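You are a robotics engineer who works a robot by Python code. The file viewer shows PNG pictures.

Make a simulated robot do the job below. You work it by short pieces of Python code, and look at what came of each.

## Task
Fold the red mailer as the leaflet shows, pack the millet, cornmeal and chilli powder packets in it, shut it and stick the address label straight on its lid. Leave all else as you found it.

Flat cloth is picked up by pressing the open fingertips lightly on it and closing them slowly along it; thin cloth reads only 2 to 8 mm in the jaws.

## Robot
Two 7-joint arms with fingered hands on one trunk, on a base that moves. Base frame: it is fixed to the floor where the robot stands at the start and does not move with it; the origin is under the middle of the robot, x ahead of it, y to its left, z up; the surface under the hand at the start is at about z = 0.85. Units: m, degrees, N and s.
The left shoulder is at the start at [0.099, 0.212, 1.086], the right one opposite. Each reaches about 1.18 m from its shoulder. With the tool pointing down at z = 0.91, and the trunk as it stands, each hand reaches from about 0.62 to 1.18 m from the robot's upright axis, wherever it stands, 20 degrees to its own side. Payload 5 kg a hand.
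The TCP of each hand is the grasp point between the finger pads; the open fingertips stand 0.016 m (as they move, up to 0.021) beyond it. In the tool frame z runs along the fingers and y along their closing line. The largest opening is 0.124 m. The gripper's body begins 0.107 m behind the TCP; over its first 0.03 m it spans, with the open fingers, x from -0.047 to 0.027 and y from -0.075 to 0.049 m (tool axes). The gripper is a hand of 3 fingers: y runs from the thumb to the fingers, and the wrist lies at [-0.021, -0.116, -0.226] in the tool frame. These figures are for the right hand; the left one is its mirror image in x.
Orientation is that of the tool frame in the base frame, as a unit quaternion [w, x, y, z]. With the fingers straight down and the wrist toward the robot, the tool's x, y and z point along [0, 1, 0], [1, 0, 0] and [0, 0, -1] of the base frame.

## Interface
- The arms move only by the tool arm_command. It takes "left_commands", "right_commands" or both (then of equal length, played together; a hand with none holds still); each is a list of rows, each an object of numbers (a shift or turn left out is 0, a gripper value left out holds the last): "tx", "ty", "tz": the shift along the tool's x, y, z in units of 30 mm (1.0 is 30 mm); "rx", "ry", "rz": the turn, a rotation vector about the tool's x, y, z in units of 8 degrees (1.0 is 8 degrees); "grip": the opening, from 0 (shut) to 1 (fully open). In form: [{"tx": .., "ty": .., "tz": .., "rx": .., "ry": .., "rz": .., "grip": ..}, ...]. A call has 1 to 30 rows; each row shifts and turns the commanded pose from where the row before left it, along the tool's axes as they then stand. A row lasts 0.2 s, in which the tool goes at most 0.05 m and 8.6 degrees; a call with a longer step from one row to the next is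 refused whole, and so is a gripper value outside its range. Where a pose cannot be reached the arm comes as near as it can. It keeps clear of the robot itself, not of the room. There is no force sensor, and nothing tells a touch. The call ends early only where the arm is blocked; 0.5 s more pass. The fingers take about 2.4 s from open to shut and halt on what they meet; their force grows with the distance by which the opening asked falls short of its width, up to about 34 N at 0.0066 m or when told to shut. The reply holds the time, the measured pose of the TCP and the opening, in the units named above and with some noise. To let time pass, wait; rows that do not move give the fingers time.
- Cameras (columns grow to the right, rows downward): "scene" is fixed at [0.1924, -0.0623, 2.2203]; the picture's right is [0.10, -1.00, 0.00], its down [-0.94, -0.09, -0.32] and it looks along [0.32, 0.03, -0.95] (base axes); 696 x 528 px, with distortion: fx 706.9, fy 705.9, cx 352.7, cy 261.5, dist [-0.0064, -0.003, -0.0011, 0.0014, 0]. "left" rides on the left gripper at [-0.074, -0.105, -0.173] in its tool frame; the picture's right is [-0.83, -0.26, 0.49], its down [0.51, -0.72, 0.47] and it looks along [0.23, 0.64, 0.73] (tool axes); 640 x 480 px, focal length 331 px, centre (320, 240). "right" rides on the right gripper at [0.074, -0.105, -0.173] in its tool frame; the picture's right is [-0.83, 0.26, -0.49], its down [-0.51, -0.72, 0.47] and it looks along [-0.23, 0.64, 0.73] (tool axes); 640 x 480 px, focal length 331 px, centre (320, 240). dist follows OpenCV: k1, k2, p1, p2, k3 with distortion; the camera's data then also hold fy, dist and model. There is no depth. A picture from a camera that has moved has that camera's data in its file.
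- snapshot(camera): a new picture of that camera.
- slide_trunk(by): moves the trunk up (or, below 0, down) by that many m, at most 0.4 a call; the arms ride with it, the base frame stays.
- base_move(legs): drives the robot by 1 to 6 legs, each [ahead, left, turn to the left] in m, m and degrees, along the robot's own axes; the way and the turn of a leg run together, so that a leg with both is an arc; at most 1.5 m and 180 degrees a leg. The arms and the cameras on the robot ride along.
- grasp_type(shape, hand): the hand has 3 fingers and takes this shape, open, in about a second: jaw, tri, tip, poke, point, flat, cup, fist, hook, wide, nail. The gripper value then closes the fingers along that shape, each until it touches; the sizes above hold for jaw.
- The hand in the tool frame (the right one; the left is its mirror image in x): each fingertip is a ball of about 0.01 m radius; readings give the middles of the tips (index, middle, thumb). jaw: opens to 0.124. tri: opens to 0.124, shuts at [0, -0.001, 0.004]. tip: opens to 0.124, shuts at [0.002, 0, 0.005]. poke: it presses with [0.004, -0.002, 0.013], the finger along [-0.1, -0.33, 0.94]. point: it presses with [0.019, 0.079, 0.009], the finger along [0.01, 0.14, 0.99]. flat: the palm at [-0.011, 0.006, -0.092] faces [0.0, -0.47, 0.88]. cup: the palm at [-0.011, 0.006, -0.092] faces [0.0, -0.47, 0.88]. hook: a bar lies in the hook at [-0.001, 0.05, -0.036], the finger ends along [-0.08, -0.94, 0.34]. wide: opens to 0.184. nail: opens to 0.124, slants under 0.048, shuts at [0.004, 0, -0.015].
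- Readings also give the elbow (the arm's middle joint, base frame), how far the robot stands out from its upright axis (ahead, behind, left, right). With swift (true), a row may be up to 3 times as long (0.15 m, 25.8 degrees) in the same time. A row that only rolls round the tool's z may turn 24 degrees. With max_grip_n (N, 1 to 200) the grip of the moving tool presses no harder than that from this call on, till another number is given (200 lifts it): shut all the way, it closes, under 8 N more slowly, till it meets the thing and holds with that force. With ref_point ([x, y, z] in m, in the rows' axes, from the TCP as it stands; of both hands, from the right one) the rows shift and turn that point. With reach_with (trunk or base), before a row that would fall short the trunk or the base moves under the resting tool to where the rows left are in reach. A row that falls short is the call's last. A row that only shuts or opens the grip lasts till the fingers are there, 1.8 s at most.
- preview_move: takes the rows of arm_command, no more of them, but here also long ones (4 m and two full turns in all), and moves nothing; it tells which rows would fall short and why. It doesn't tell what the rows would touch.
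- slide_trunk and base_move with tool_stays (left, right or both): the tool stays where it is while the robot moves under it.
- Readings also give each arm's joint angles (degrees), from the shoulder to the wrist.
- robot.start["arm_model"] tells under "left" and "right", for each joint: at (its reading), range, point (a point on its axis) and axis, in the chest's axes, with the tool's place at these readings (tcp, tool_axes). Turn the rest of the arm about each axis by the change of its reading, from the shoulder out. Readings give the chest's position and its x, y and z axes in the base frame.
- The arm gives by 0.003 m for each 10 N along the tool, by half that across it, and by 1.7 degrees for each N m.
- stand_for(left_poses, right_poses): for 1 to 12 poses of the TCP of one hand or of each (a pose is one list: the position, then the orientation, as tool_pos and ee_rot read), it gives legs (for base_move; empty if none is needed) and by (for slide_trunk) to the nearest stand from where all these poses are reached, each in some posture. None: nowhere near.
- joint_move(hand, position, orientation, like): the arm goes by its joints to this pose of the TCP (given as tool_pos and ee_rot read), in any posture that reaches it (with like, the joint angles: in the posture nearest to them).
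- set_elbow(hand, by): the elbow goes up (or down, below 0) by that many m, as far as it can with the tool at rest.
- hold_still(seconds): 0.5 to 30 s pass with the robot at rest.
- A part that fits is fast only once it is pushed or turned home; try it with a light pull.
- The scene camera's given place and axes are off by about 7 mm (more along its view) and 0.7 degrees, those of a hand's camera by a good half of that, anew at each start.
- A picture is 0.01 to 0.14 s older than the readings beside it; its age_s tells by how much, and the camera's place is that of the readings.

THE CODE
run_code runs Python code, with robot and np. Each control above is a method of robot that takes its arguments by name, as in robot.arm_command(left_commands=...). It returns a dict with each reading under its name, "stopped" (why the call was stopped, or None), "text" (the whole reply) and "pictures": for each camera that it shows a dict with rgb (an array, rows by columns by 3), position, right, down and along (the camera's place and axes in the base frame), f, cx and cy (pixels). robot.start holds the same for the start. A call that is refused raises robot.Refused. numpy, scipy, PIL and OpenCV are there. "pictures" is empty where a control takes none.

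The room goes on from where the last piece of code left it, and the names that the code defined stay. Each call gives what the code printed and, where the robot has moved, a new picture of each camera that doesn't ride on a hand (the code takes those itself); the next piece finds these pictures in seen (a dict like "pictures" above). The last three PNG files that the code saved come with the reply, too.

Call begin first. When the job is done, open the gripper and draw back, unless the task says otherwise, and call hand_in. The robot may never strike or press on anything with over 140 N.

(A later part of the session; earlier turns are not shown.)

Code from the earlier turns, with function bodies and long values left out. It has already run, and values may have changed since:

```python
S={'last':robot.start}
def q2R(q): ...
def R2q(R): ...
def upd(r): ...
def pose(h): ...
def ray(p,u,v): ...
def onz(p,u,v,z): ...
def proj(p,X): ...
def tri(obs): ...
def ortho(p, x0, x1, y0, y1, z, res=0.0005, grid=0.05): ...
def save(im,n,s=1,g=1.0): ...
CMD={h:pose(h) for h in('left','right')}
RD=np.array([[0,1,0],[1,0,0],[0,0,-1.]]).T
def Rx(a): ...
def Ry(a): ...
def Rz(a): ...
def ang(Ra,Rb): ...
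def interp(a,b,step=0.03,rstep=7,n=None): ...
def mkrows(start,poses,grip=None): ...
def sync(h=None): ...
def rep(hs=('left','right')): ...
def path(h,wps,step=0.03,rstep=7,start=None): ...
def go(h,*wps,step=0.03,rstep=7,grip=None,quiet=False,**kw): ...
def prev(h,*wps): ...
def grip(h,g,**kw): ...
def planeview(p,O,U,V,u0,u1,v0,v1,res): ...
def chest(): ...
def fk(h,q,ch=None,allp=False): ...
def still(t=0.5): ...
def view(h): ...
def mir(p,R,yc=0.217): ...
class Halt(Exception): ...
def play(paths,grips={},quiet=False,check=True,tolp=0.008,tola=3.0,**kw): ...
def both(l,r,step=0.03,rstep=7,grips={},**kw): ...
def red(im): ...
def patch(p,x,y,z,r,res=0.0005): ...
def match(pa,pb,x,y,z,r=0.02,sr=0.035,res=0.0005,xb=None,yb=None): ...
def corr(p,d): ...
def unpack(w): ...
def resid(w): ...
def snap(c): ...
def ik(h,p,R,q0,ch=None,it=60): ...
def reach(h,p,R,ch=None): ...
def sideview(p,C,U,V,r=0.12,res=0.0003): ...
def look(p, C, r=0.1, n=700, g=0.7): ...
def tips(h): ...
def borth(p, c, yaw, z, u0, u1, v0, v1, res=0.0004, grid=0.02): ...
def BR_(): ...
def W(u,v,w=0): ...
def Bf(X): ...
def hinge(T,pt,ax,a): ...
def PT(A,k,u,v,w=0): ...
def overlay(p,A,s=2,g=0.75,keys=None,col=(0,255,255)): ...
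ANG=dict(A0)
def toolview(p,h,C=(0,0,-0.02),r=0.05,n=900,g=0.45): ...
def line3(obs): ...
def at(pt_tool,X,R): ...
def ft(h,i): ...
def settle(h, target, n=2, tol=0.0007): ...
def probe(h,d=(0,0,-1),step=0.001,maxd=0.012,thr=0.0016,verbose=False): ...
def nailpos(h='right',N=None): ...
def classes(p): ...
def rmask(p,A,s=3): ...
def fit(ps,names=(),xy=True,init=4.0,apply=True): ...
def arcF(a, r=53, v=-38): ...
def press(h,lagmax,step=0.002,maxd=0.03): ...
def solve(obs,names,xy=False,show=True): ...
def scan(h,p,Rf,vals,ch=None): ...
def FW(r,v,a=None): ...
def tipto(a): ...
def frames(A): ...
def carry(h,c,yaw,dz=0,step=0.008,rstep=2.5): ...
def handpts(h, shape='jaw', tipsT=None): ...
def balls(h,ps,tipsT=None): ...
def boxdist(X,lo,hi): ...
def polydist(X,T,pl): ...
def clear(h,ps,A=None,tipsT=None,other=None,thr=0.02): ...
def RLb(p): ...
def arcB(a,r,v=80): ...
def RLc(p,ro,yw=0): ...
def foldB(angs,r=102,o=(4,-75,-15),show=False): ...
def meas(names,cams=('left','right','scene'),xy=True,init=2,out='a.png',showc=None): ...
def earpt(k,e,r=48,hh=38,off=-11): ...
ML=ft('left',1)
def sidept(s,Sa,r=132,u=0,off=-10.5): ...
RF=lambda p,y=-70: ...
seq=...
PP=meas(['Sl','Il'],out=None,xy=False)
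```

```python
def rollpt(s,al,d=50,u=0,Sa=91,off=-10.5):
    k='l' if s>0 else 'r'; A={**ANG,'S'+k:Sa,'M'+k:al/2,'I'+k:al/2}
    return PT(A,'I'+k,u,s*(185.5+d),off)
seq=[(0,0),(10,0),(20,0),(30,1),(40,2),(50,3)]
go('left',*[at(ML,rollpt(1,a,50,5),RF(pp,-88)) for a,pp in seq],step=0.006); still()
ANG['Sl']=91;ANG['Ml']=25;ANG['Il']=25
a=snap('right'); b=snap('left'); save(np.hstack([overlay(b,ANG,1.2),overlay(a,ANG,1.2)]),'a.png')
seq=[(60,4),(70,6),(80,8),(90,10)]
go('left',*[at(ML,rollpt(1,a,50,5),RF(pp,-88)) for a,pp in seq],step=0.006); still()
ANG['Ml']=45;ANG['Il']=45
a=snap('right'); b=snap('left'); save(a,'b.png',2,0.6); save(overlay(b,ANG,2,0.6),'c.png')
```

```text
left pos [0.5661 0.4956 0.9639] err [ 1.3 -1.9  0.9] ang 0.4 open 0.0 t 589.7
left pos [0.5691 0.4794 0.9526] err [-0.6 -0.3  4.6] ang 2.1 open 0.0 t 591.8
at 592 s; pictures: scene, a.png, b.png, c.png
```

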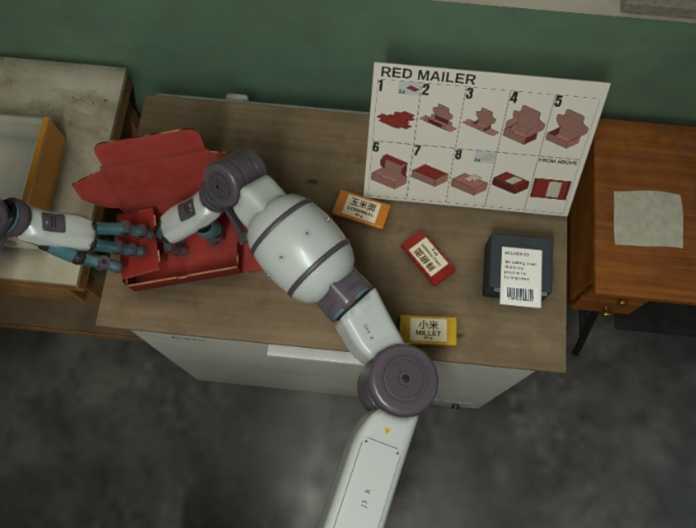

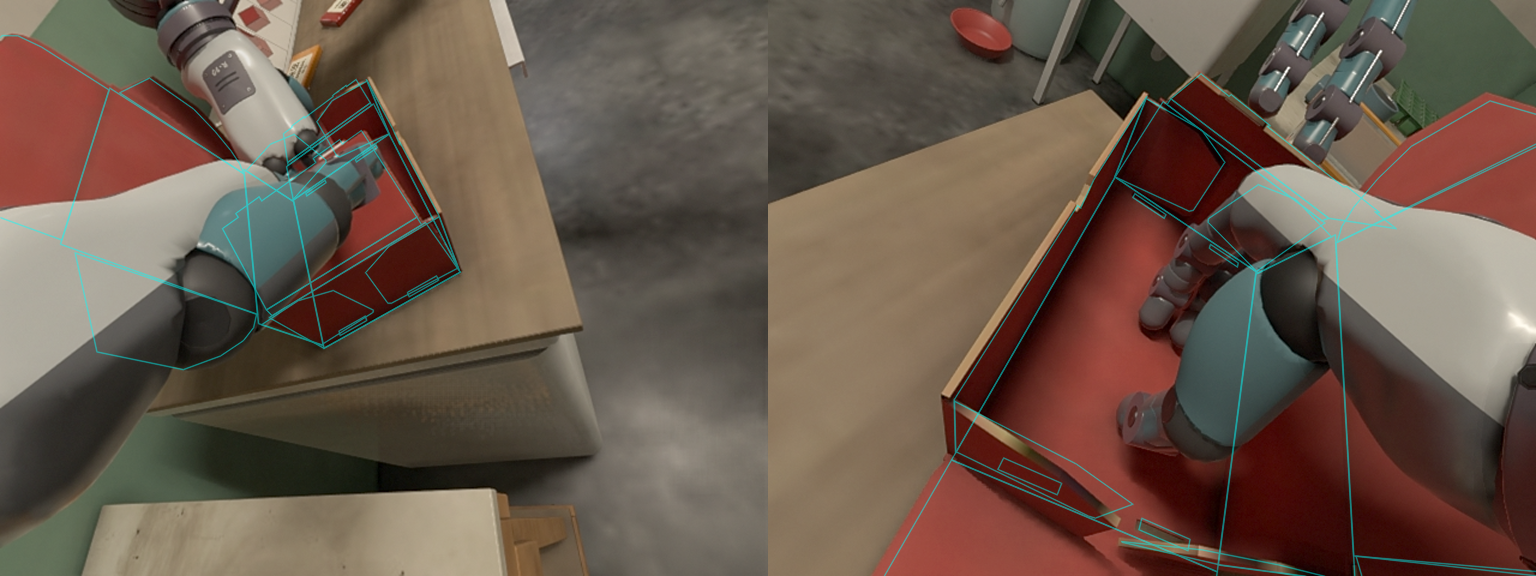

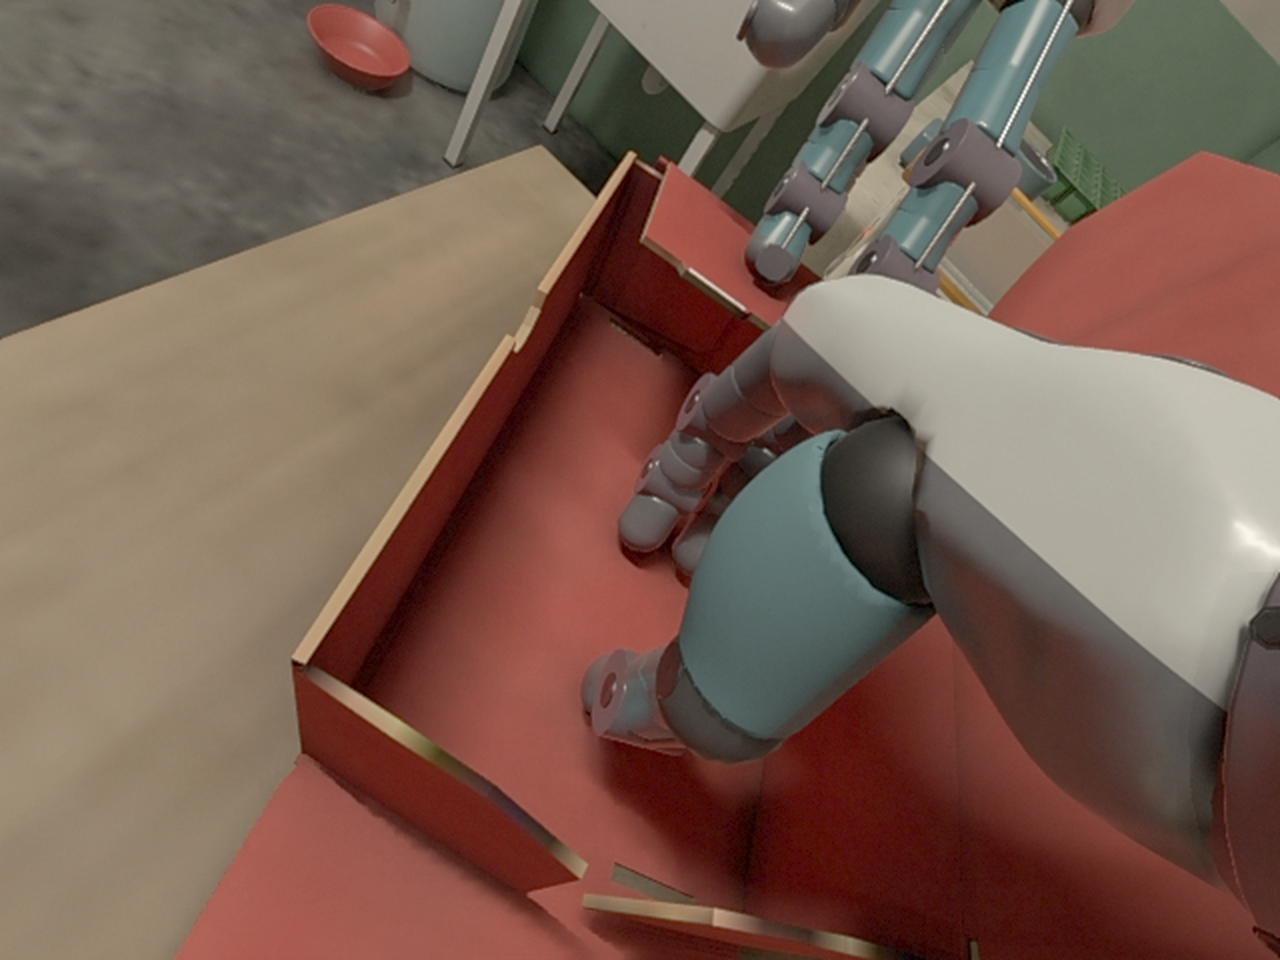

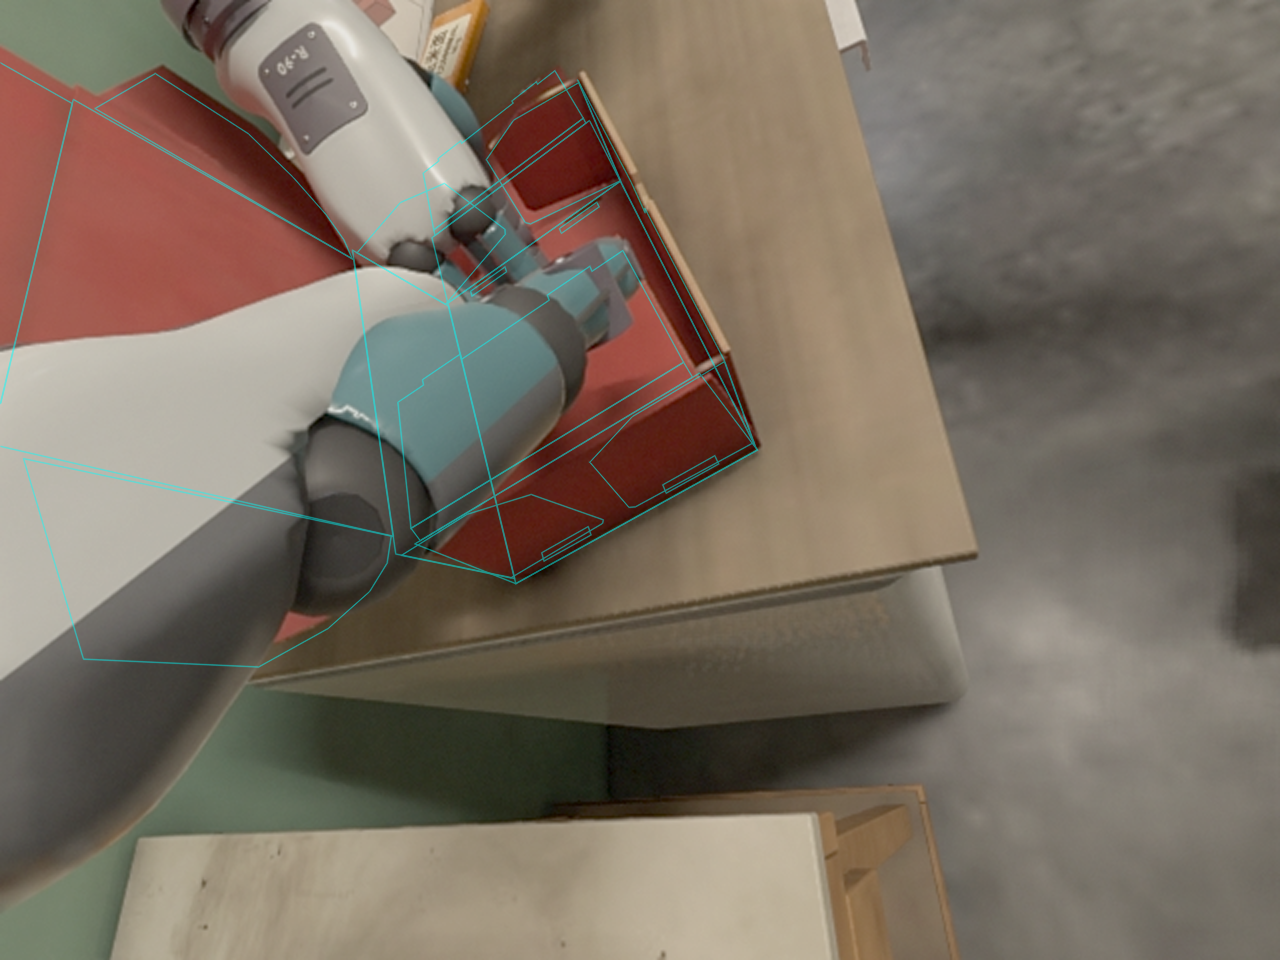

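```python
rep(); print(Bf(tips('right')).round(1),S['last']['right_fingertips']); print(Bf(tips('left')).round(1))
print(clear('right',pose('right'),thr=0.03))
solve([(a,'Il',(-64,255.5),(322,119)),(a,'Il',(-67,185.5),(335,83))],['Ml','Il'])
solve([(a,'Il',(-64,255.5),(322,119)),(a,'Sl',(-70,179),(331,79)),(b,'Sl',(-70,179),(356,188))],['Sl','Il'])
print(clear('right',pose('right'),thr=0.03))
sc=snap('scene'); save(overlay(sc,ANG,4)[640:1240,360:1160],'a.png',1.6)
```

```text
left pos [0.5707 0.4771 0.9494] err [ 1.  -2.6  1.4] ang 1.1 open 0.0 t 592.4
right pos [0.6391 0.2785 0.8804] err [-2.3 -0.2  6.1] ang 0.5 open 0.0419 t 592.4
[[ -8.7   2.4  12. ]
 [ 14.5   4.6  10.6]
 [ -2.2 -58.3  13.1]] [[0.007, 0.0297, 0.0043], [-0.0162, 0.0319, 0.0059], [0.0004, -0.031, 0.0033]]
[[-25.   66.5  90.6]
 [  5.8  48.   94. ]
 [-62.1 103.  132.7]]
Il:-7(middle1) base:1(middle2) board:1(middle2) FEr:16(thumb1) BEr:23(thumb1)
{'Ml': 46.8, 'Il': 31.6} [0.6335 0.3052] 15.5 res [1.5 1.  0.3 0.1]
{'Sl': 87.3, 'Il': 37.9} [0.6335 0.3052] 15.5 res [ 1.   0.7  0.8  1.  -4.5  2.6]
base:1(middle2) Il:1(middle1) board:1(middle2) FEr:16(thumb1) BEr:23(thumb1)
at 592 s; pictures: a.png
```

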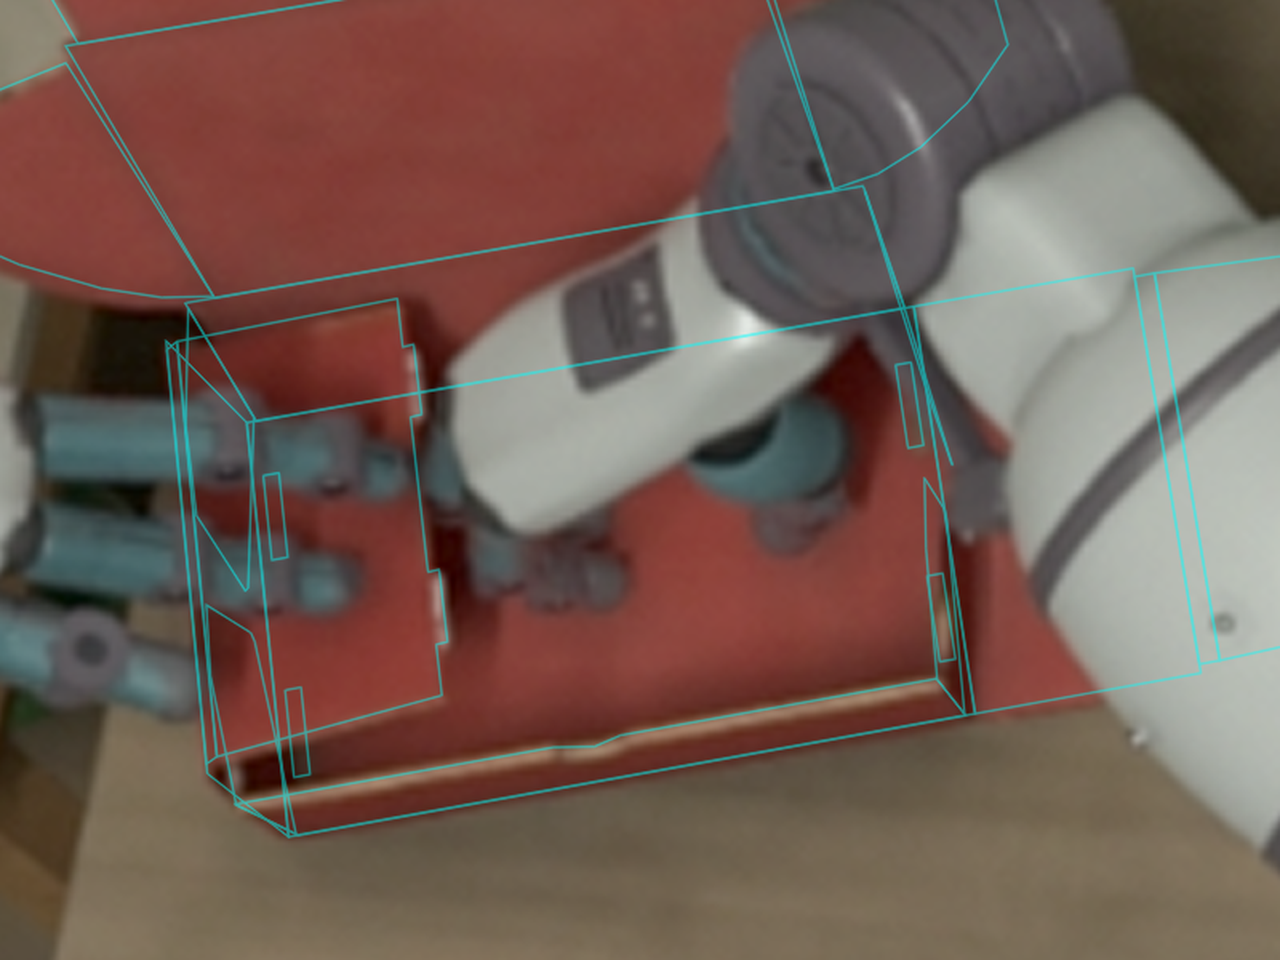

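```python
go('left',at(ML,rollpt(1,76,50,5),RF(8,-88)),step=0.005)
go('right',CMD['right'][0]+[0,0,0.014],step=0.007,tolp=0.02); grip('right',0.08); still(); sync('right')
midR=(ft('right',0)+ft('right',1))/4+ft('right',2)/2
RHR=BR_()@Rz(90)@Ry(-4)@RD
for v in(-35,-40,-45): print(v,clear('right',at(midR,W(4,v,13),RHR),dict(Sl=91,Ml=50,Il=45),thr=0.03))
t=at(midR,W(4,-42,20),RHR); go('right',t,step=0.006); settle('right',t); press('right',0.005)
seq=[(84,9),(92,10),(100,12),(108,14)]
for al,pp in seq:
    go('left',at(ML,rollpt(1,al,50,5),RF(pp,-88)),step=0.004)
still(); ANG['Ml']=54;ANG['Il']=54;ANG['Sl']=90
a=snap('right'); b=snap('left'); save(overlay(a,ANG,2,0.6),'b.png'); save(overlay(b,ANG,2,0.6),'c.png'); rep()
```

```text
left pos [0.5695 0.4823 0.9558] err [ 0.9 -1.5  0.1] ang 0.5 open 0.0 t 593.3
right pos [0.64   0.2763 0.8912] err [-1.4 -2.4  3. ] ang 0.3 open 0.0417 t 594.5
right opening 0.0091 [[0.0077, 0.0139, 0.0059], [-0.0162, 0.0141, 0.0044], [0.0003, -0.014, 0.0047]]
-35 base:1(thumb2) board:1(thumb2) Il:6(middle1) FEr:14(thumb1) BEr:19(thumb1)
-40 base:1(thumb2) board:1(thumb2) FEr:11(thumb1) Il:11(middle1) BEr:15(thumb1)
-45 base:1(thumb2) board:1(thumb2) FEr:7(thumb1) BEr:11(thumb1) Il:15(middle1)
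right pos [0.646  0.2664 0.8884] err [-0.5  1.1 -0.1] ang 0.2 open 0.0099 t 598.1
right lags [-2.1, 0.2, -0.3, 1.6, 3.7, 5.4] ang 0.3 tips [[-8.3, -27.9, 13.3], [15.5, -26.4, 13.9], [-0.8, -57.3, 14.8]]
left pos [0.5684 0.4803 0.9487] err [-0.9 -0.8 -2.4] ang 0.3 open 0.0 t 606.2
left pos [0.5682 0.479  0.9469] err [-1.6 -0.3  0.7] ang 0.1 open 0.0 t 607.2
left pos [0.5698 0.4764 0.9435] err [-0.3 -2.   0.1] ang 0.6 open 0.0 t 607.8
left pos [0.5702 0.4766 0.9417] err [ 0.1 -1.7  1.1] ang 0.7 open 0.0 t 608.4
left pos [0.5702 0.4765 0.942 ] err [ 0.1 -1.8  1.4] ang 0.6 open 0.0 t 608.9
right pos [0.6455 0.2656 0.8832] err [-1.   0.3  6.7] ang 0.5 open 0.0109 t 608.9
at 609 s; pictures: scene, b.png, c.png
```

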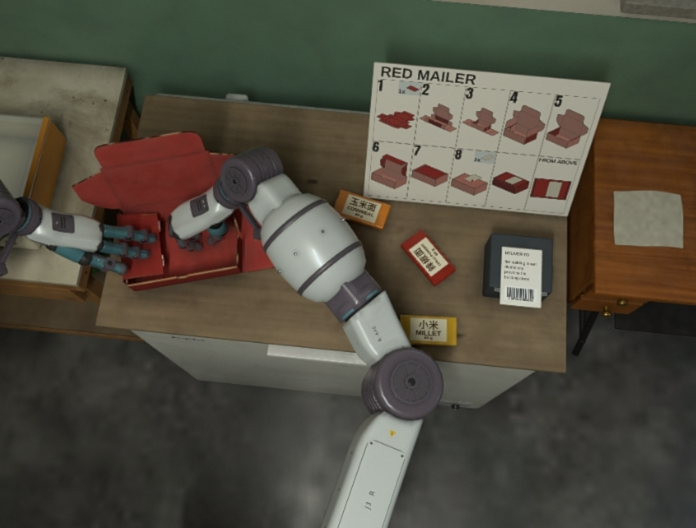

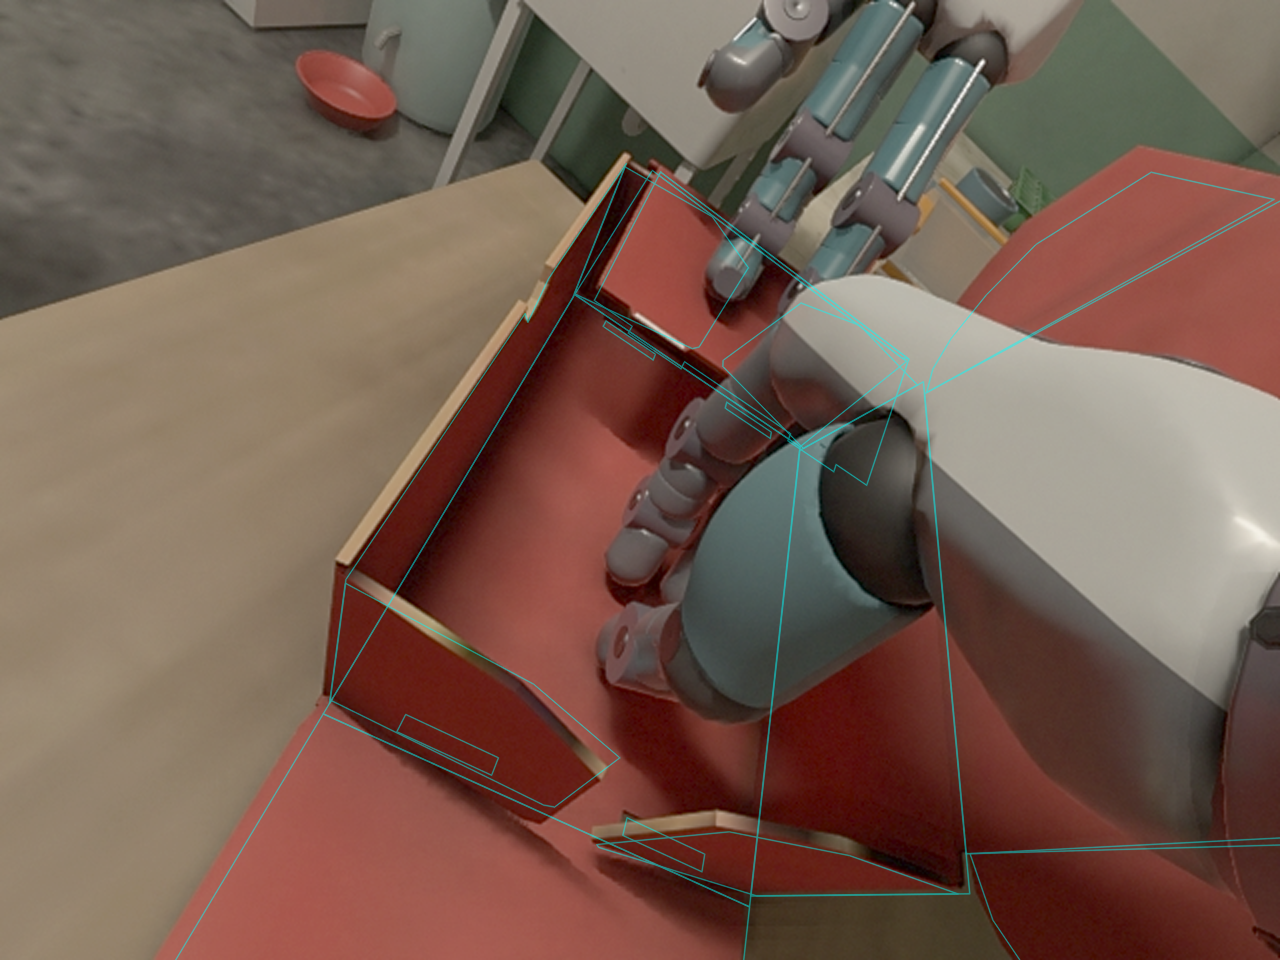

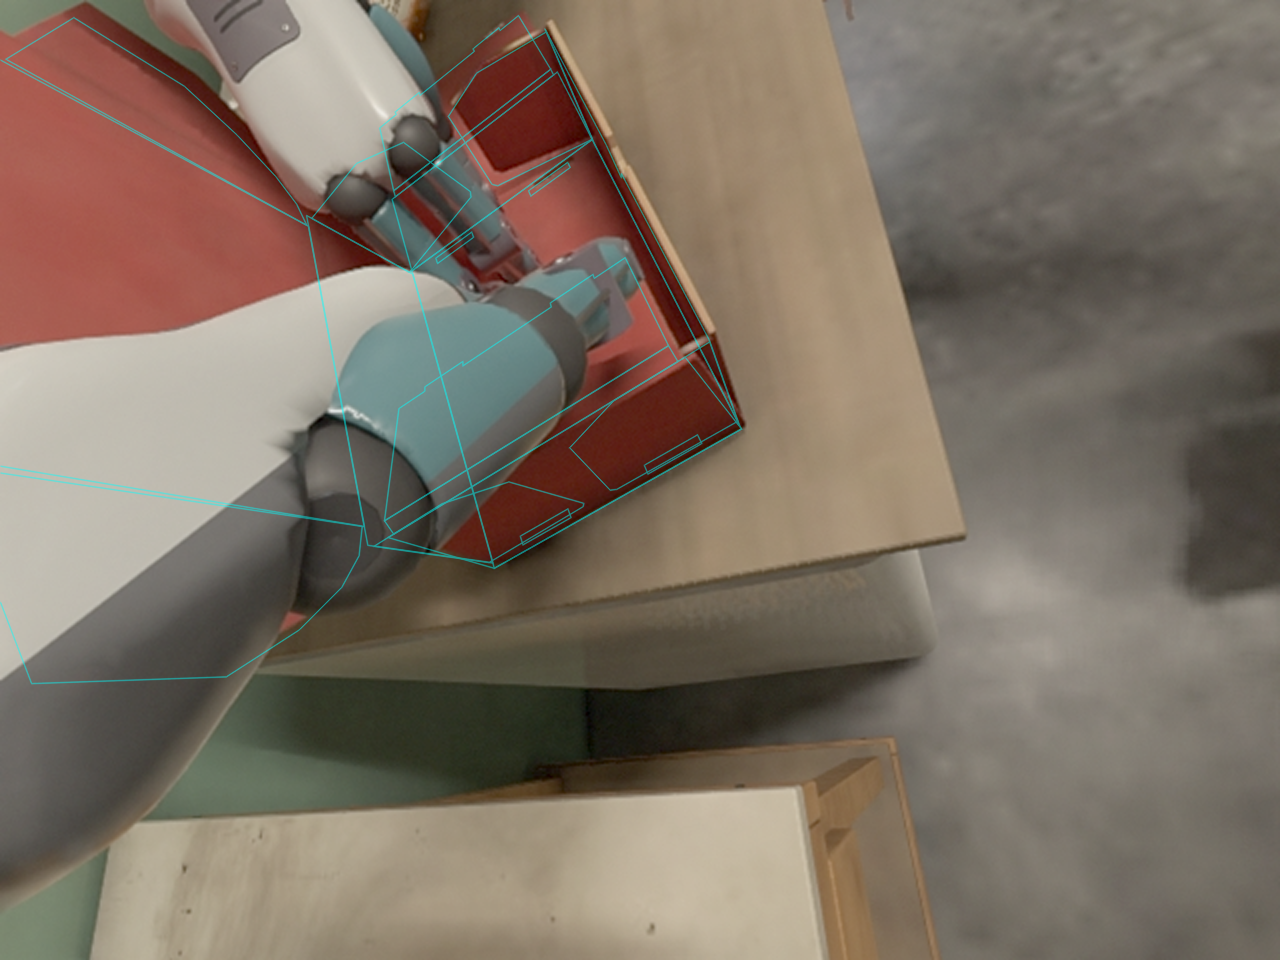

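```python
for al,pp in [(116,18),(124,22),(132,26),(138,28)]:
    t=at(ML,rollpt(1,al,48,5),RF(pp,-88)); print(clear('left',t,dict(Sl=90,Ml=al/2,Il=al/2),other=(pose('right'),),thr=0.012))
    go('left',t,step=0.004,rstep=3)
still(); ANG['Ml']=69;ANG['Il']=69
a=snap('right'); save(overlay(a,ANG,2,0.6),'a.png')
go('left',*[at(ML,rollpt(1,al,50,5),RF(pp,-88)) for al,pp in[(120,22),(100,16),(80,12),(60,10)]],step=0.008)
go('left',at(ML,W(5,150,190),RF(5,-85)),step=0.012); still(1)
a=snap('right'); b=snap('left'); save(a,'b.png',2,0.6); save(b,'c.png',2,0.6)
```

```text
Il:-3(index2) hand:27(middle2/middle1)
left pos [0.5696 0.4781 0.9441] err [ 0.  -2.2  0.6] ang 0.2 open 0.0 t 610.0
Il:-1(middle2) hand:28(middle2/middle1)
left pos [0.5694 0.4793 0.9478] err [-0.1 -1.5  1.9] ang 0.1 open 0.0 t 611.0
Il:-3(index2) hand:32(middle2/middle1)
left pos [0.5702 0.4801 0.9483] err [ 0.8 -1.4 -0.2] ang 0.5 open 0.0 t 611.9
Il:-2(index2) hand:36(middle2/middle1)
left pos [0.5683 0.4804 0.949 ] err [-0.7 -2.4  0.6] ang 0.5 open 0.0 t 612.7
left pos [0.5678 0.4909 0.9719] err [ 1.5 -1.1 -1. ] ang 0.2 open 0.0 t 614.9
left pos [0.5358 0.5702 1.0402] err [-1.4 -0.8 -0.5] ang 0.3 open 0.0 t 617.5
at 618 s; pictures: scene, a.png, b.png, c.png
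```

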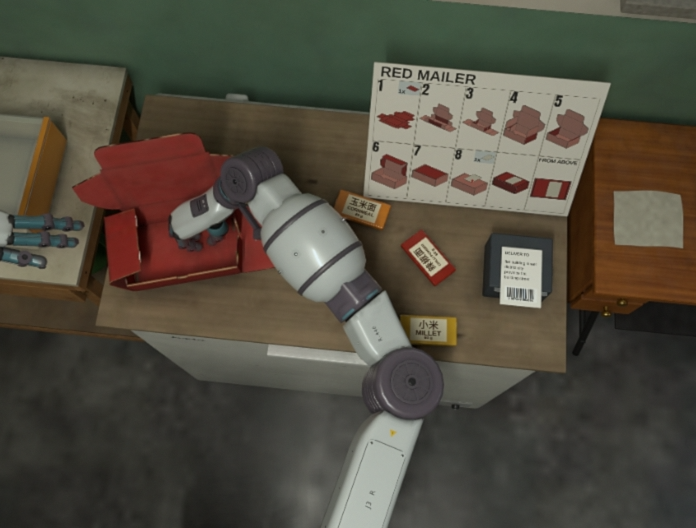

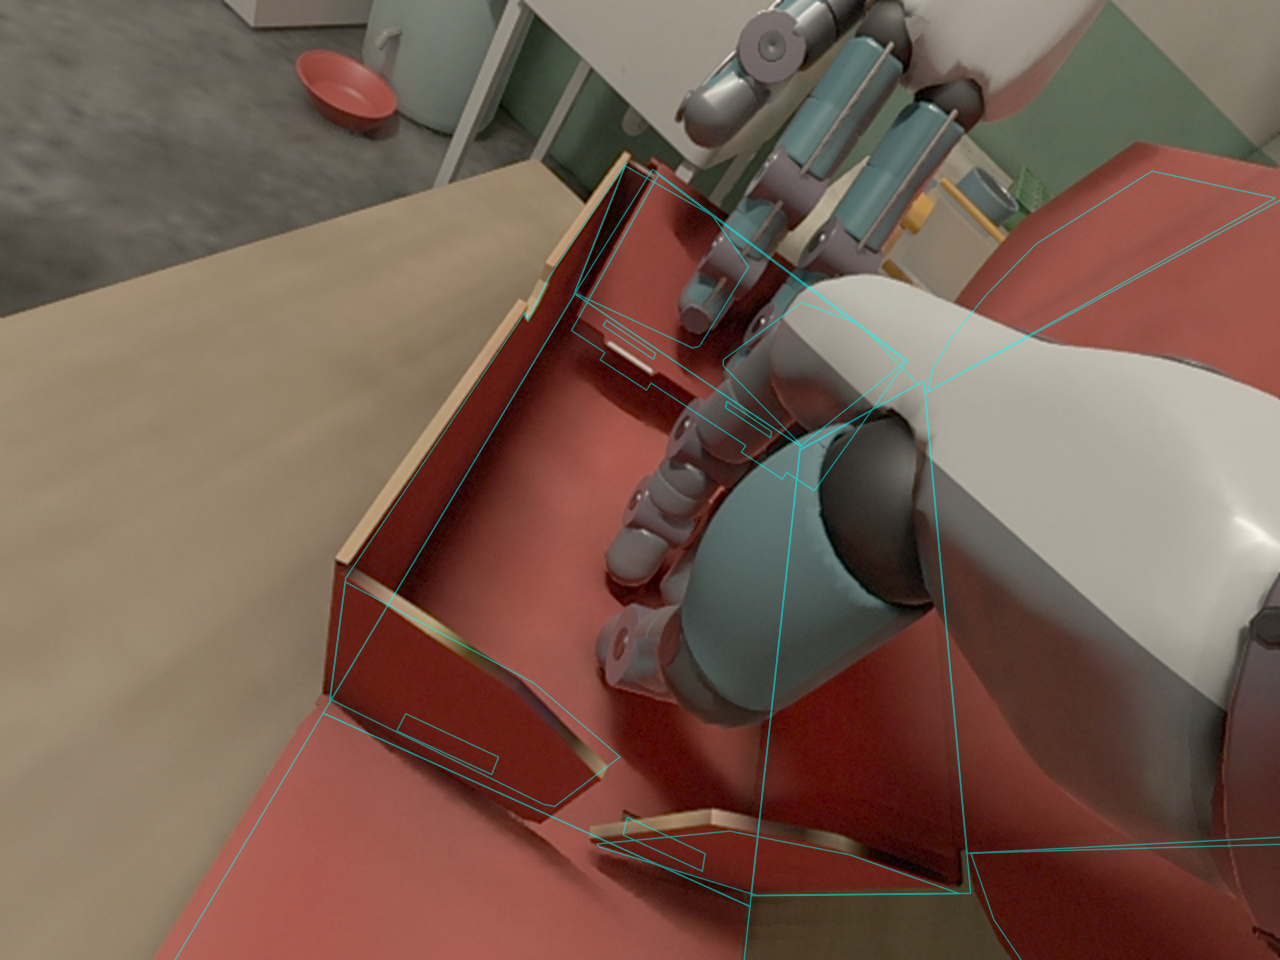

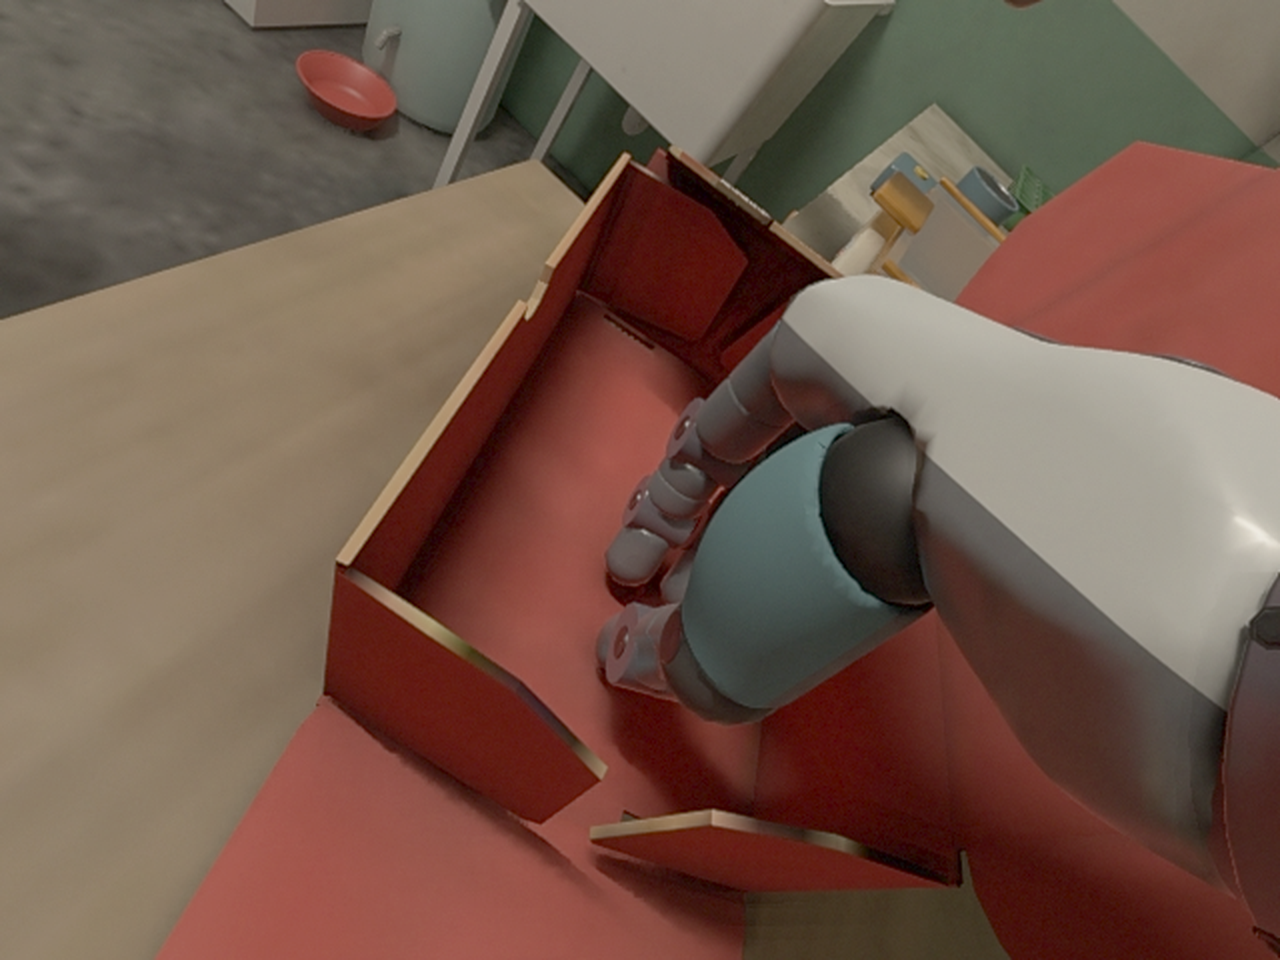

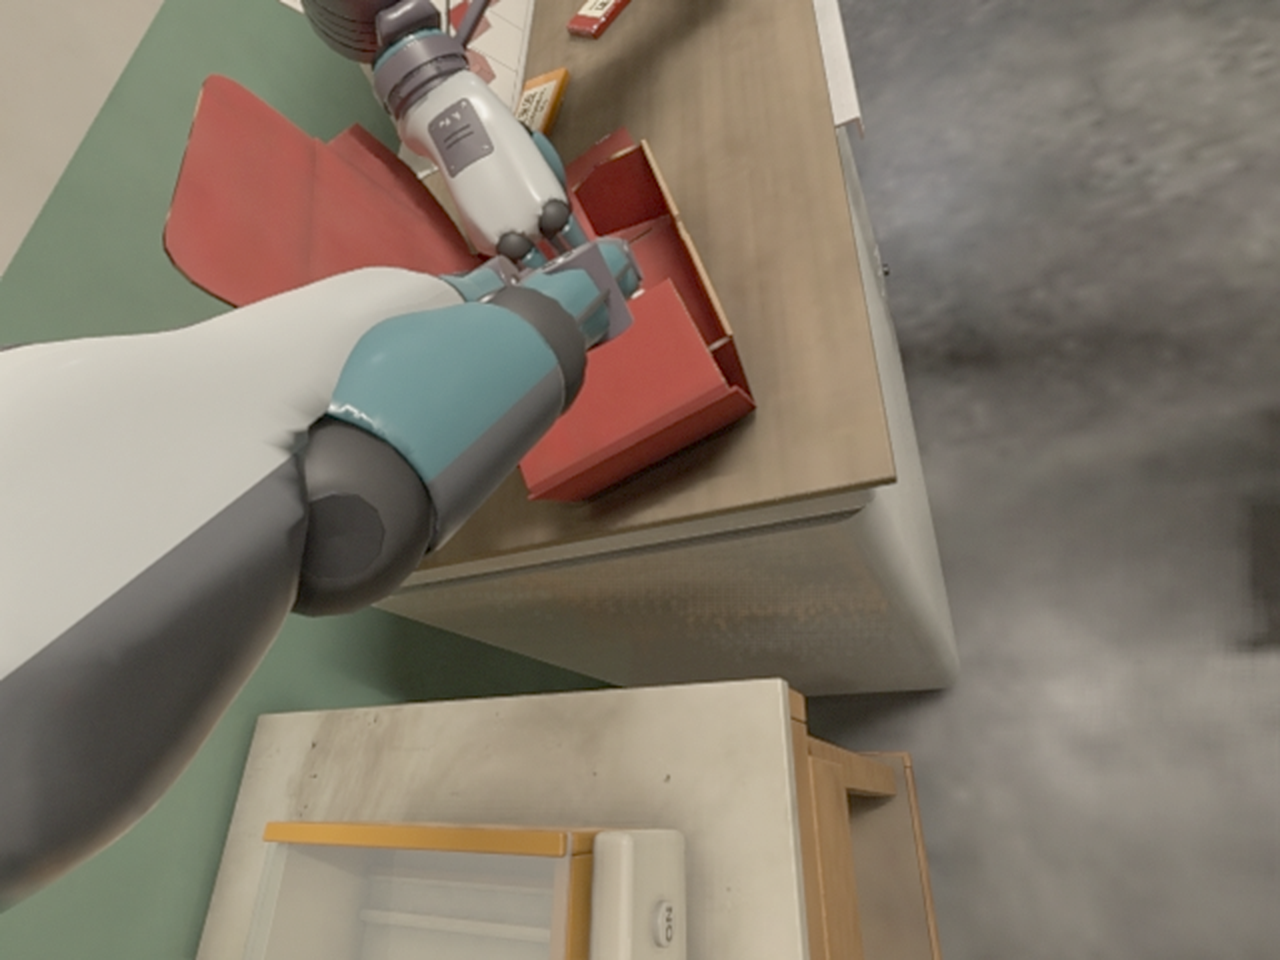

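```python
ANG['Sl']=65;ANG['Ml']=50;ANG['Il']=50
solve([(b,'Sl',(-70,179),(363.5,193.5)),(b,'Il',(-64,255.5),(335,140.5)),(a,'Il',(-64,255.5),(336.5,75)),(a,'Sl',(-70,179),(330,76))],['Sl','Il'])
upd(robot.grasp_type(shape='jaw',hand='left')); grip('left',0.8); still(); sync('left')
RJ=lambda p: BR_()@Rz(-90)@Ry(p)@RD
go('left',(W(-5,130,190),RJ(-20))); still()
b=snap('left'); save(overlay(b,ANG,2,0.6),'a.png'); save(overlay(snap('right'),ANG,2,0.6),'b.png'); print(S['last']['left_fingertips'])
```

```text
{'Sl': 66.3, 'Il': 41.0} [0.6335 0.3052] 15.5 res [ 2.8  1.2 -2.4 -1.1  4.5  3.6 -0.5  1.8]
left opening 0.1001 [[-0.01, 0.0576, 0.0049], [0.0151, 0.0592, 0.0053], [-0.0002, -0.059, 0.0046]]
left pos [0.5965 0.4281 1.0557] err [ 2.6 -1.1  1.7] ang 0.3 open 0.0975 t 622.8
[[-0.0091, 0.059, 0.0049], [0.0151, 0.0592, 0.0053], [-0.0006, -0.0596, 0.0031]]
at 623 s; pictures: scene, a.png, b.png
```

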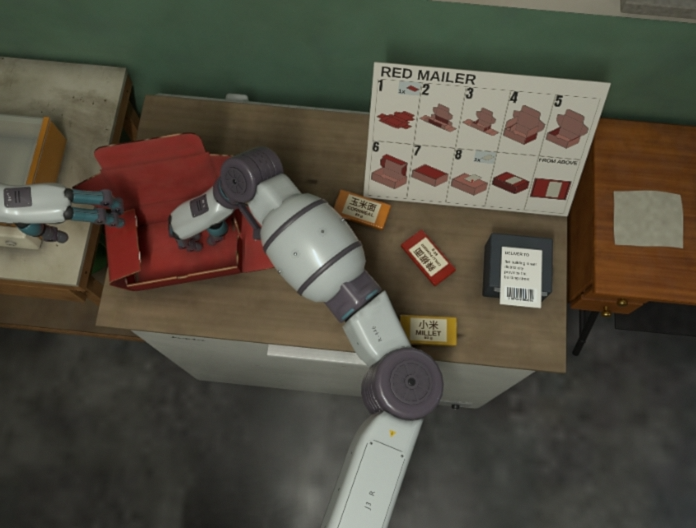

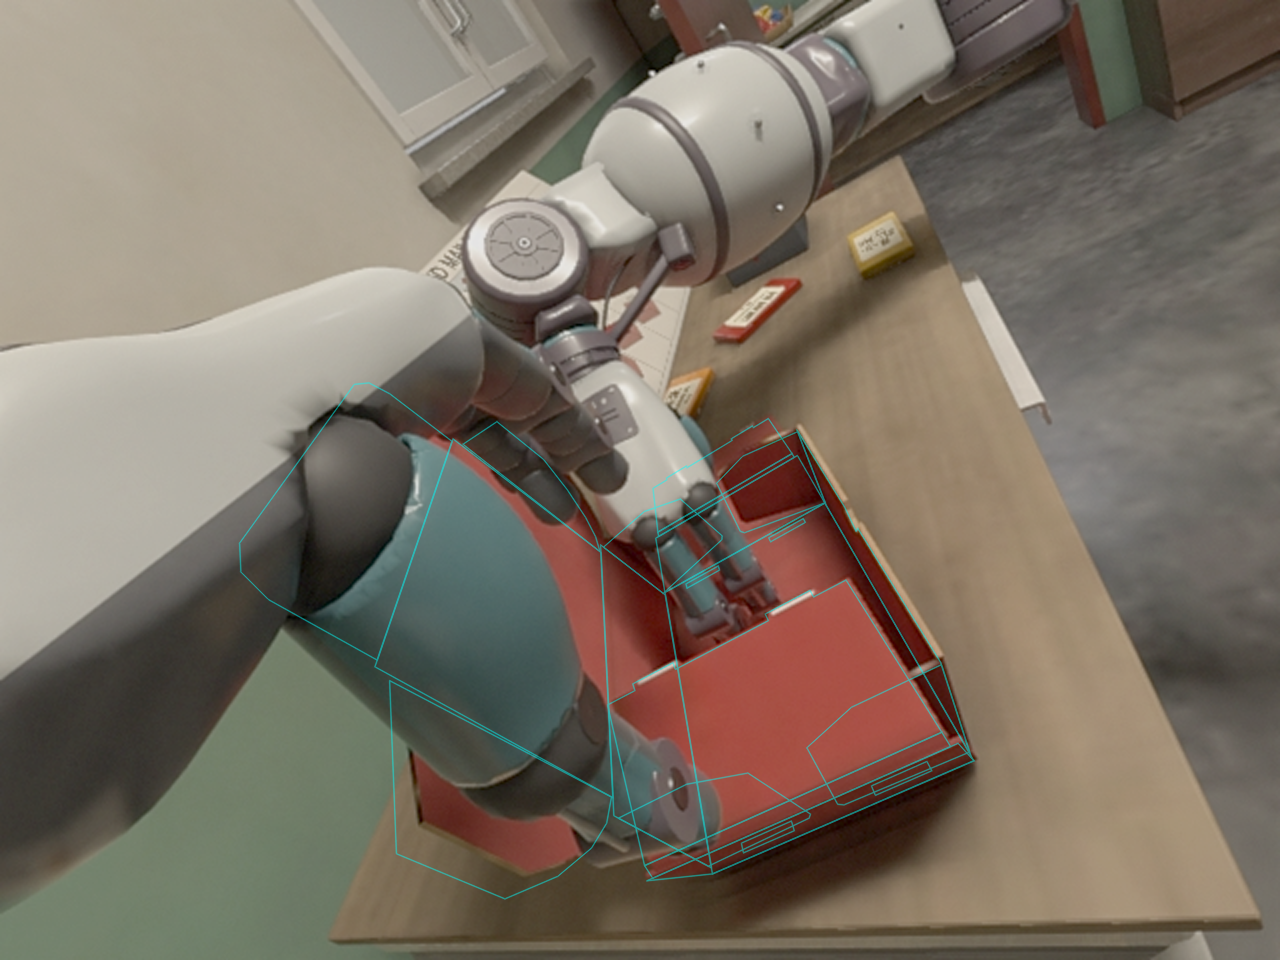

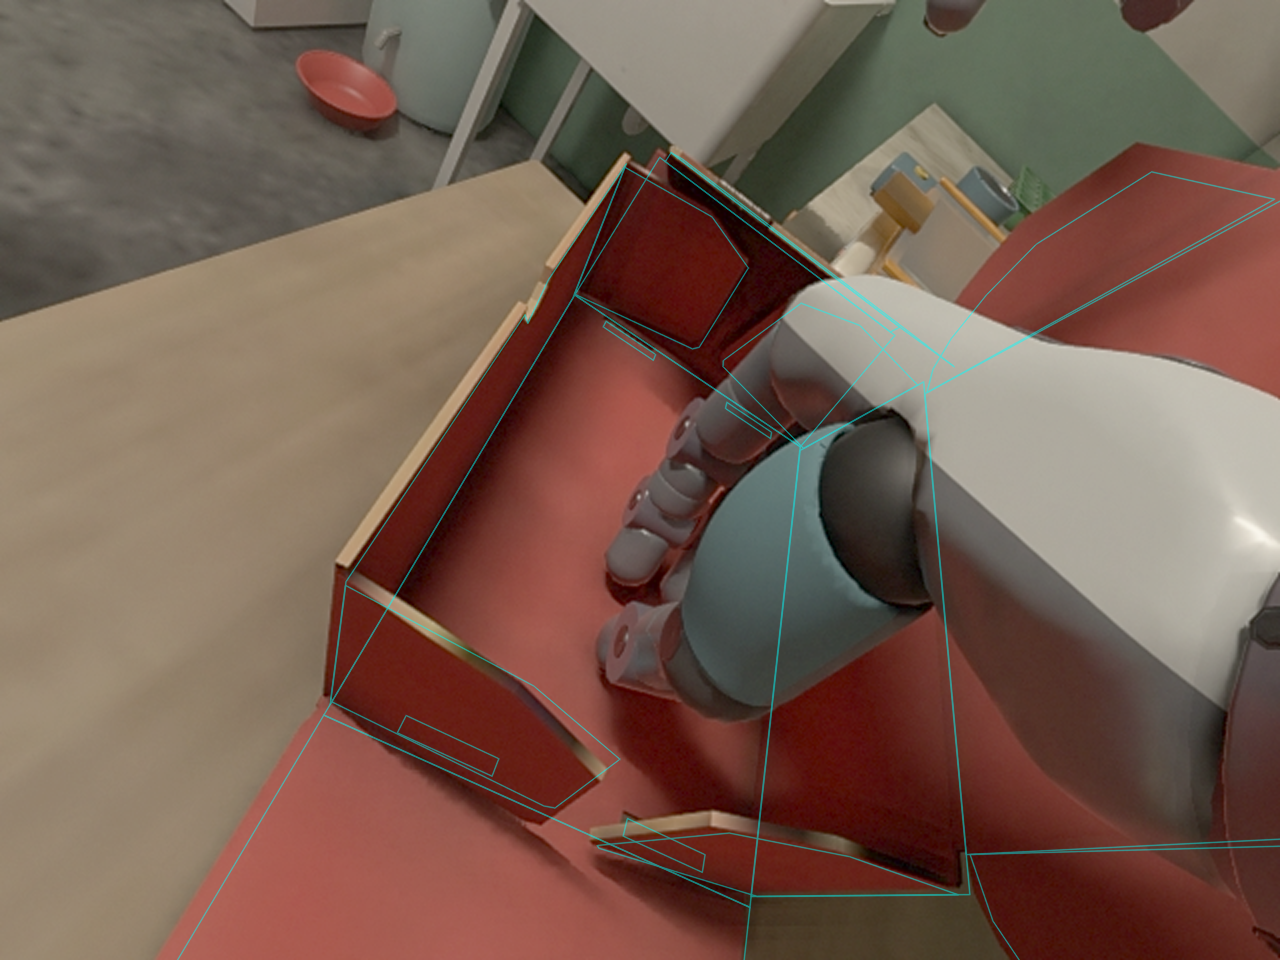

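```python
def jawpose(h,Pf,Pt,s):
    # s=+1 left side (tool y toward -v), fingers at Pf, thumb at Pt (world)
    Pf=np.array(Pf);Pt=np.array(Pt); y=(Pf-Pt); sep=np.linalg.norm(y); y/=sep
    x=BR_()@np.array([s*1.0,0,0]); z=np.cross(x,y); R=np.stack([x,y,z],1)
    xo=0.002 if h=='left' else -0.002
    return ((Pf+Pt)/2-R@np.array([xo,0,0.0045]),R),float(np.clip((sep/2-0.0092)/0.0623,0,1))
def outpt(s,hh,Sa=90,u=0,off=-11): 
    k='Sl' if s>0 else 'Sr'; return PT({**ANG,k:Sa},k,u,s*(107.5+hh),off)
U0=-3
def rollplan(s):
    pl=[]
    pl.append((66,91,rollpt(s,91,45,U0,66,-28),W(U0,s*185,62)))
    pl.append((66,91,rollpt(s,91,45,U0,66,-12),W(U0,s*180,52)))
    pl.append((78,91,rollpt(s,91,45,U0,78),W(U0,s*160,50)))
    pl.append((90,92,rollpt(s,92,45,U0,90),W(U0,s*135,50)))
    for al,hh in[(104,52),(116,50),(128,48),(140,45),(150,42),(160,39),(168,36),(175,34),(182,33)]:
        pl.append((90,al,rollpt(s,al,45,U0,90,-10.5),outpt(s,hh,90,U0,-10.5)))
    return pl
PL=rollplan(1)
def tipsfor(h,g):
    m=-1 if h=='left' else 1; y=0.0092+0.0623*g; return [[m*0.008,y,0.005],[-m*0.016,y,0.005],[0,-y,0.004]]
for Sa,al,Pf,Pt in PL:
    t,g=jawpose('left',Pf,Pt,1); print(Sa,al,'g %.2f'%g,'pitch %.0f'%np.degrees(np.arcsin(t[1][2,1])),reach('left',*t)[1:],clear('left',t,dict(Sl=Sa,Ml=al/2,Il=al/2),tipsfor('left',g),other=(pose('right'),),thr=0.015))
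```

```text
66 91 g 0.63 pitch 33 (np.float64(0.0001), np.float64(41.1)) 
66 91 g 0.62 pitch 30 (np.float64(0.0001), np.float64(43.1)) Il:2(index2)
78 91 g 0.61 pitch 28 (np.float64(0.0001), np.float64(45.9)) Il:0(index2)
90 92 g 0.53 pitch 24 (np.float64(0.0), np.float64(49.7)) Il:0(middle2) FEl:15(thumb2) hand:33(middle2/middle1)
90 104 g 0.38 pitch 20 (np.float64(0.0), np.float64(50.0)) Sl:-2(thumb2) FEl:-1(thumb2) Il:0(index2) Ml:8(thumb2) BEl:8(thumb2) hand:24(middle1/palm)
90 116 g 0.36 pitch 13 (np.float64(0.0), np.float64(46.9)) Sl:-2(thumb2) FEl:-1(thumb2) Il:0(index2) BEl:7(thumb2) Ml:7(thumb2) hand:17(middle1/palm)
90 128 g 0.32 pitch 7 (np.float64(0.0), np.float64(43.2)) Sl:-2(thumb2) FEl:-1(thumb2) Il:0(index2) Ml:7(thumb2) BEl:7(thumb2) hand:14(middle1/middle1)
90 140 g 0.28 pitch 1 (np.float64(0.0), np.float64(40.0)) Sl:-2(thumb2) FEl:-2(thumb2) Il:0(index2) Ml:6(thumb2) BEl:7(thumb2) hand:9(middle1/middle1)
90 150 g 0.24 pitch -3 (np.float64(0.0), np.float64(37.8)) Sl:-2(thumb2) FEl:-2(thumb2) Il:0(middle2) BEl:6(thumb2) Ml:6(thumb2) hand:8(middle1/middle1)
90 160 g 0.19 pitch -7 (np.float64(0.0), np.float64(35.6)) FEl:-2(thumb2) Sl:-2(thumb2) Il:0(middle2) Ml:5(thumb2) BEl:6(thumb2) hand:8(middle1/middle1)
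90 168 g 0.15 pitch -9 (np.float64(0.0), np.float64(34.6)) FEl:-2(thumb2) Sl:-2(thumb2) Il:0(middle2) Ml:5(thumb2) BEl:5(thumb2) hand:10(middle1/middle1)
90 175 g 0.11 pitch -11 (np.float64(0.0), np.float64(33.4)) FEl:-3(thumb2) Sl:-2(thumb2) Il:0(index2) Ml:4(thumb2) BEl:5(thumb2) hand:13(middle1/middle1)
90 182 g 0.07 pitch -15 (np.float64(0.0), np.float64(31.0)) FEl:-3(thumb2) Sl:-2(thumb2) Il:0(index2) Ml:2(thumb2) BEl:5(thumb2) hand:14(palm/palm)
at 623 s; pictures: none, as the robot has not moved
```

```python
def rollplan(s):
    pl=[]
    pl.append((66,91,rollpt(s,91,43,U0,66,-30),W(U0,s*185,62)))
    pl.append((66,91,rollpt(s,91,43,U0,66,-13),W(U0,s*180,52)))
    pl.append((78,91,rollpt(s,91,43,U0,78),W(U0,s*160,50)))
    pl.append((90,92,rollpt(s,92,43,U0,90),W(U0,s*135,50)))
    for al,hh in[(104,50),(116,48),(128,45),(140,41),(152,37),(164,33),(174,31),(182,30)]:
        pl.append((90,al,rollpt(s,al,43,U0,90,-10.5),outpt(s,hh,90,U0,-10.8)))
    return pl
PL=rollplan(1)
def rollstep(h,i,s,**kw):
    Sa,al,Pf,Pt=PL[i]; t,g=jawpose(h,Pf,Pt,s)
    go(h,t,step=0.005,rstep=3,grip=g,quiet=True,**kw)
    k='l' if s>0 else 'r'; ANG['S'+k]=Sa; ANG['M'+k]=ANG['I'+k]=al/2
    p,R=pose(h); print(i,al,'g %.2f'%g,'open',S['last'][h+'_opening'],'err',((p-t[0])@BR_()*1000).round(1),'ang %.1f'%ang(R,t[1]),Bf(tips(h))[:,1:].round(0).tolist())
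t,g=jawpose('left',PL[0][2],PL[0][3],1); go('left',(t[0]+[0,0,0.03],t[1]),grip=g,max_grip_n=18); go('left',t); settle('left',t)
for i in range(1,6): rollstep('left',i,1)
go('right',CMD['right'][0]+[0,0,0.02],step=0.007,tolp=0.02); go('right',CMD['right'][0]+BR_()@[-0.005,-0.005,0.07],CMD['right'][0]+BR_()@[-0.02,-0.03,0.10]); still()
save(overlay(snap('left'),ANG,2,0.6),'a.png'); save(overlay(snap('right'),ANG,2,0.6),'b.png')
```

```text
left pos [0.5923 0.4477 0.9881] err [3.3 1.  1.5] ang 0.3 open 0.0746 t 624.4
left pos [0.591  0.4475 0.9559] err [ 2.   0.8 -0.7] ang 0.4 open 0.0752 t 625.2
1 91 g 0.60 open 0.0746 err [-2.7 -0.7  0.9] ang 0.3 [[98.0, 100.0], [97.0, 101.0], [181.0, 54.0]]
2 91 g 0.59 open 0.0738 err [ 0.3 -0.6 -0.3] ang 0.2 [[78.0, 94.0], [77.0, 93.0], [162.0, 50.0]]
3 92 g 0.52 open 0.0646 err [-1.  -1.  -0.1] ang 0.3 [[58.0, 85.0], [58.0, 86.0], [137.0, 50.0]]
4 104 g 0.38 open 0.0512 err [ 1.   1.  -0.9] ang 0.2 [[58.0, 75.0], [56.0, 75.0], [122.0, 49.0]]
5 116 g 0.35 open 0.042 err [-0.2 -0.5 -0.7] ang 0.4 [[61.0, 64.0], [59.0, 64.0], [118.0, 48.0]]
right pos [0.6444 0.2665 0.8968] err [-2.1  1.2  0.3] ang 0.3 open 0.0122 t 634.9
right pos [0.6325 0.2317 0.9953] err [-2.8  0.6 -1.2] ang 0.2 open 0.0115 t 636.4
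at 637 s; pictures: scene, a.png, b.png
```

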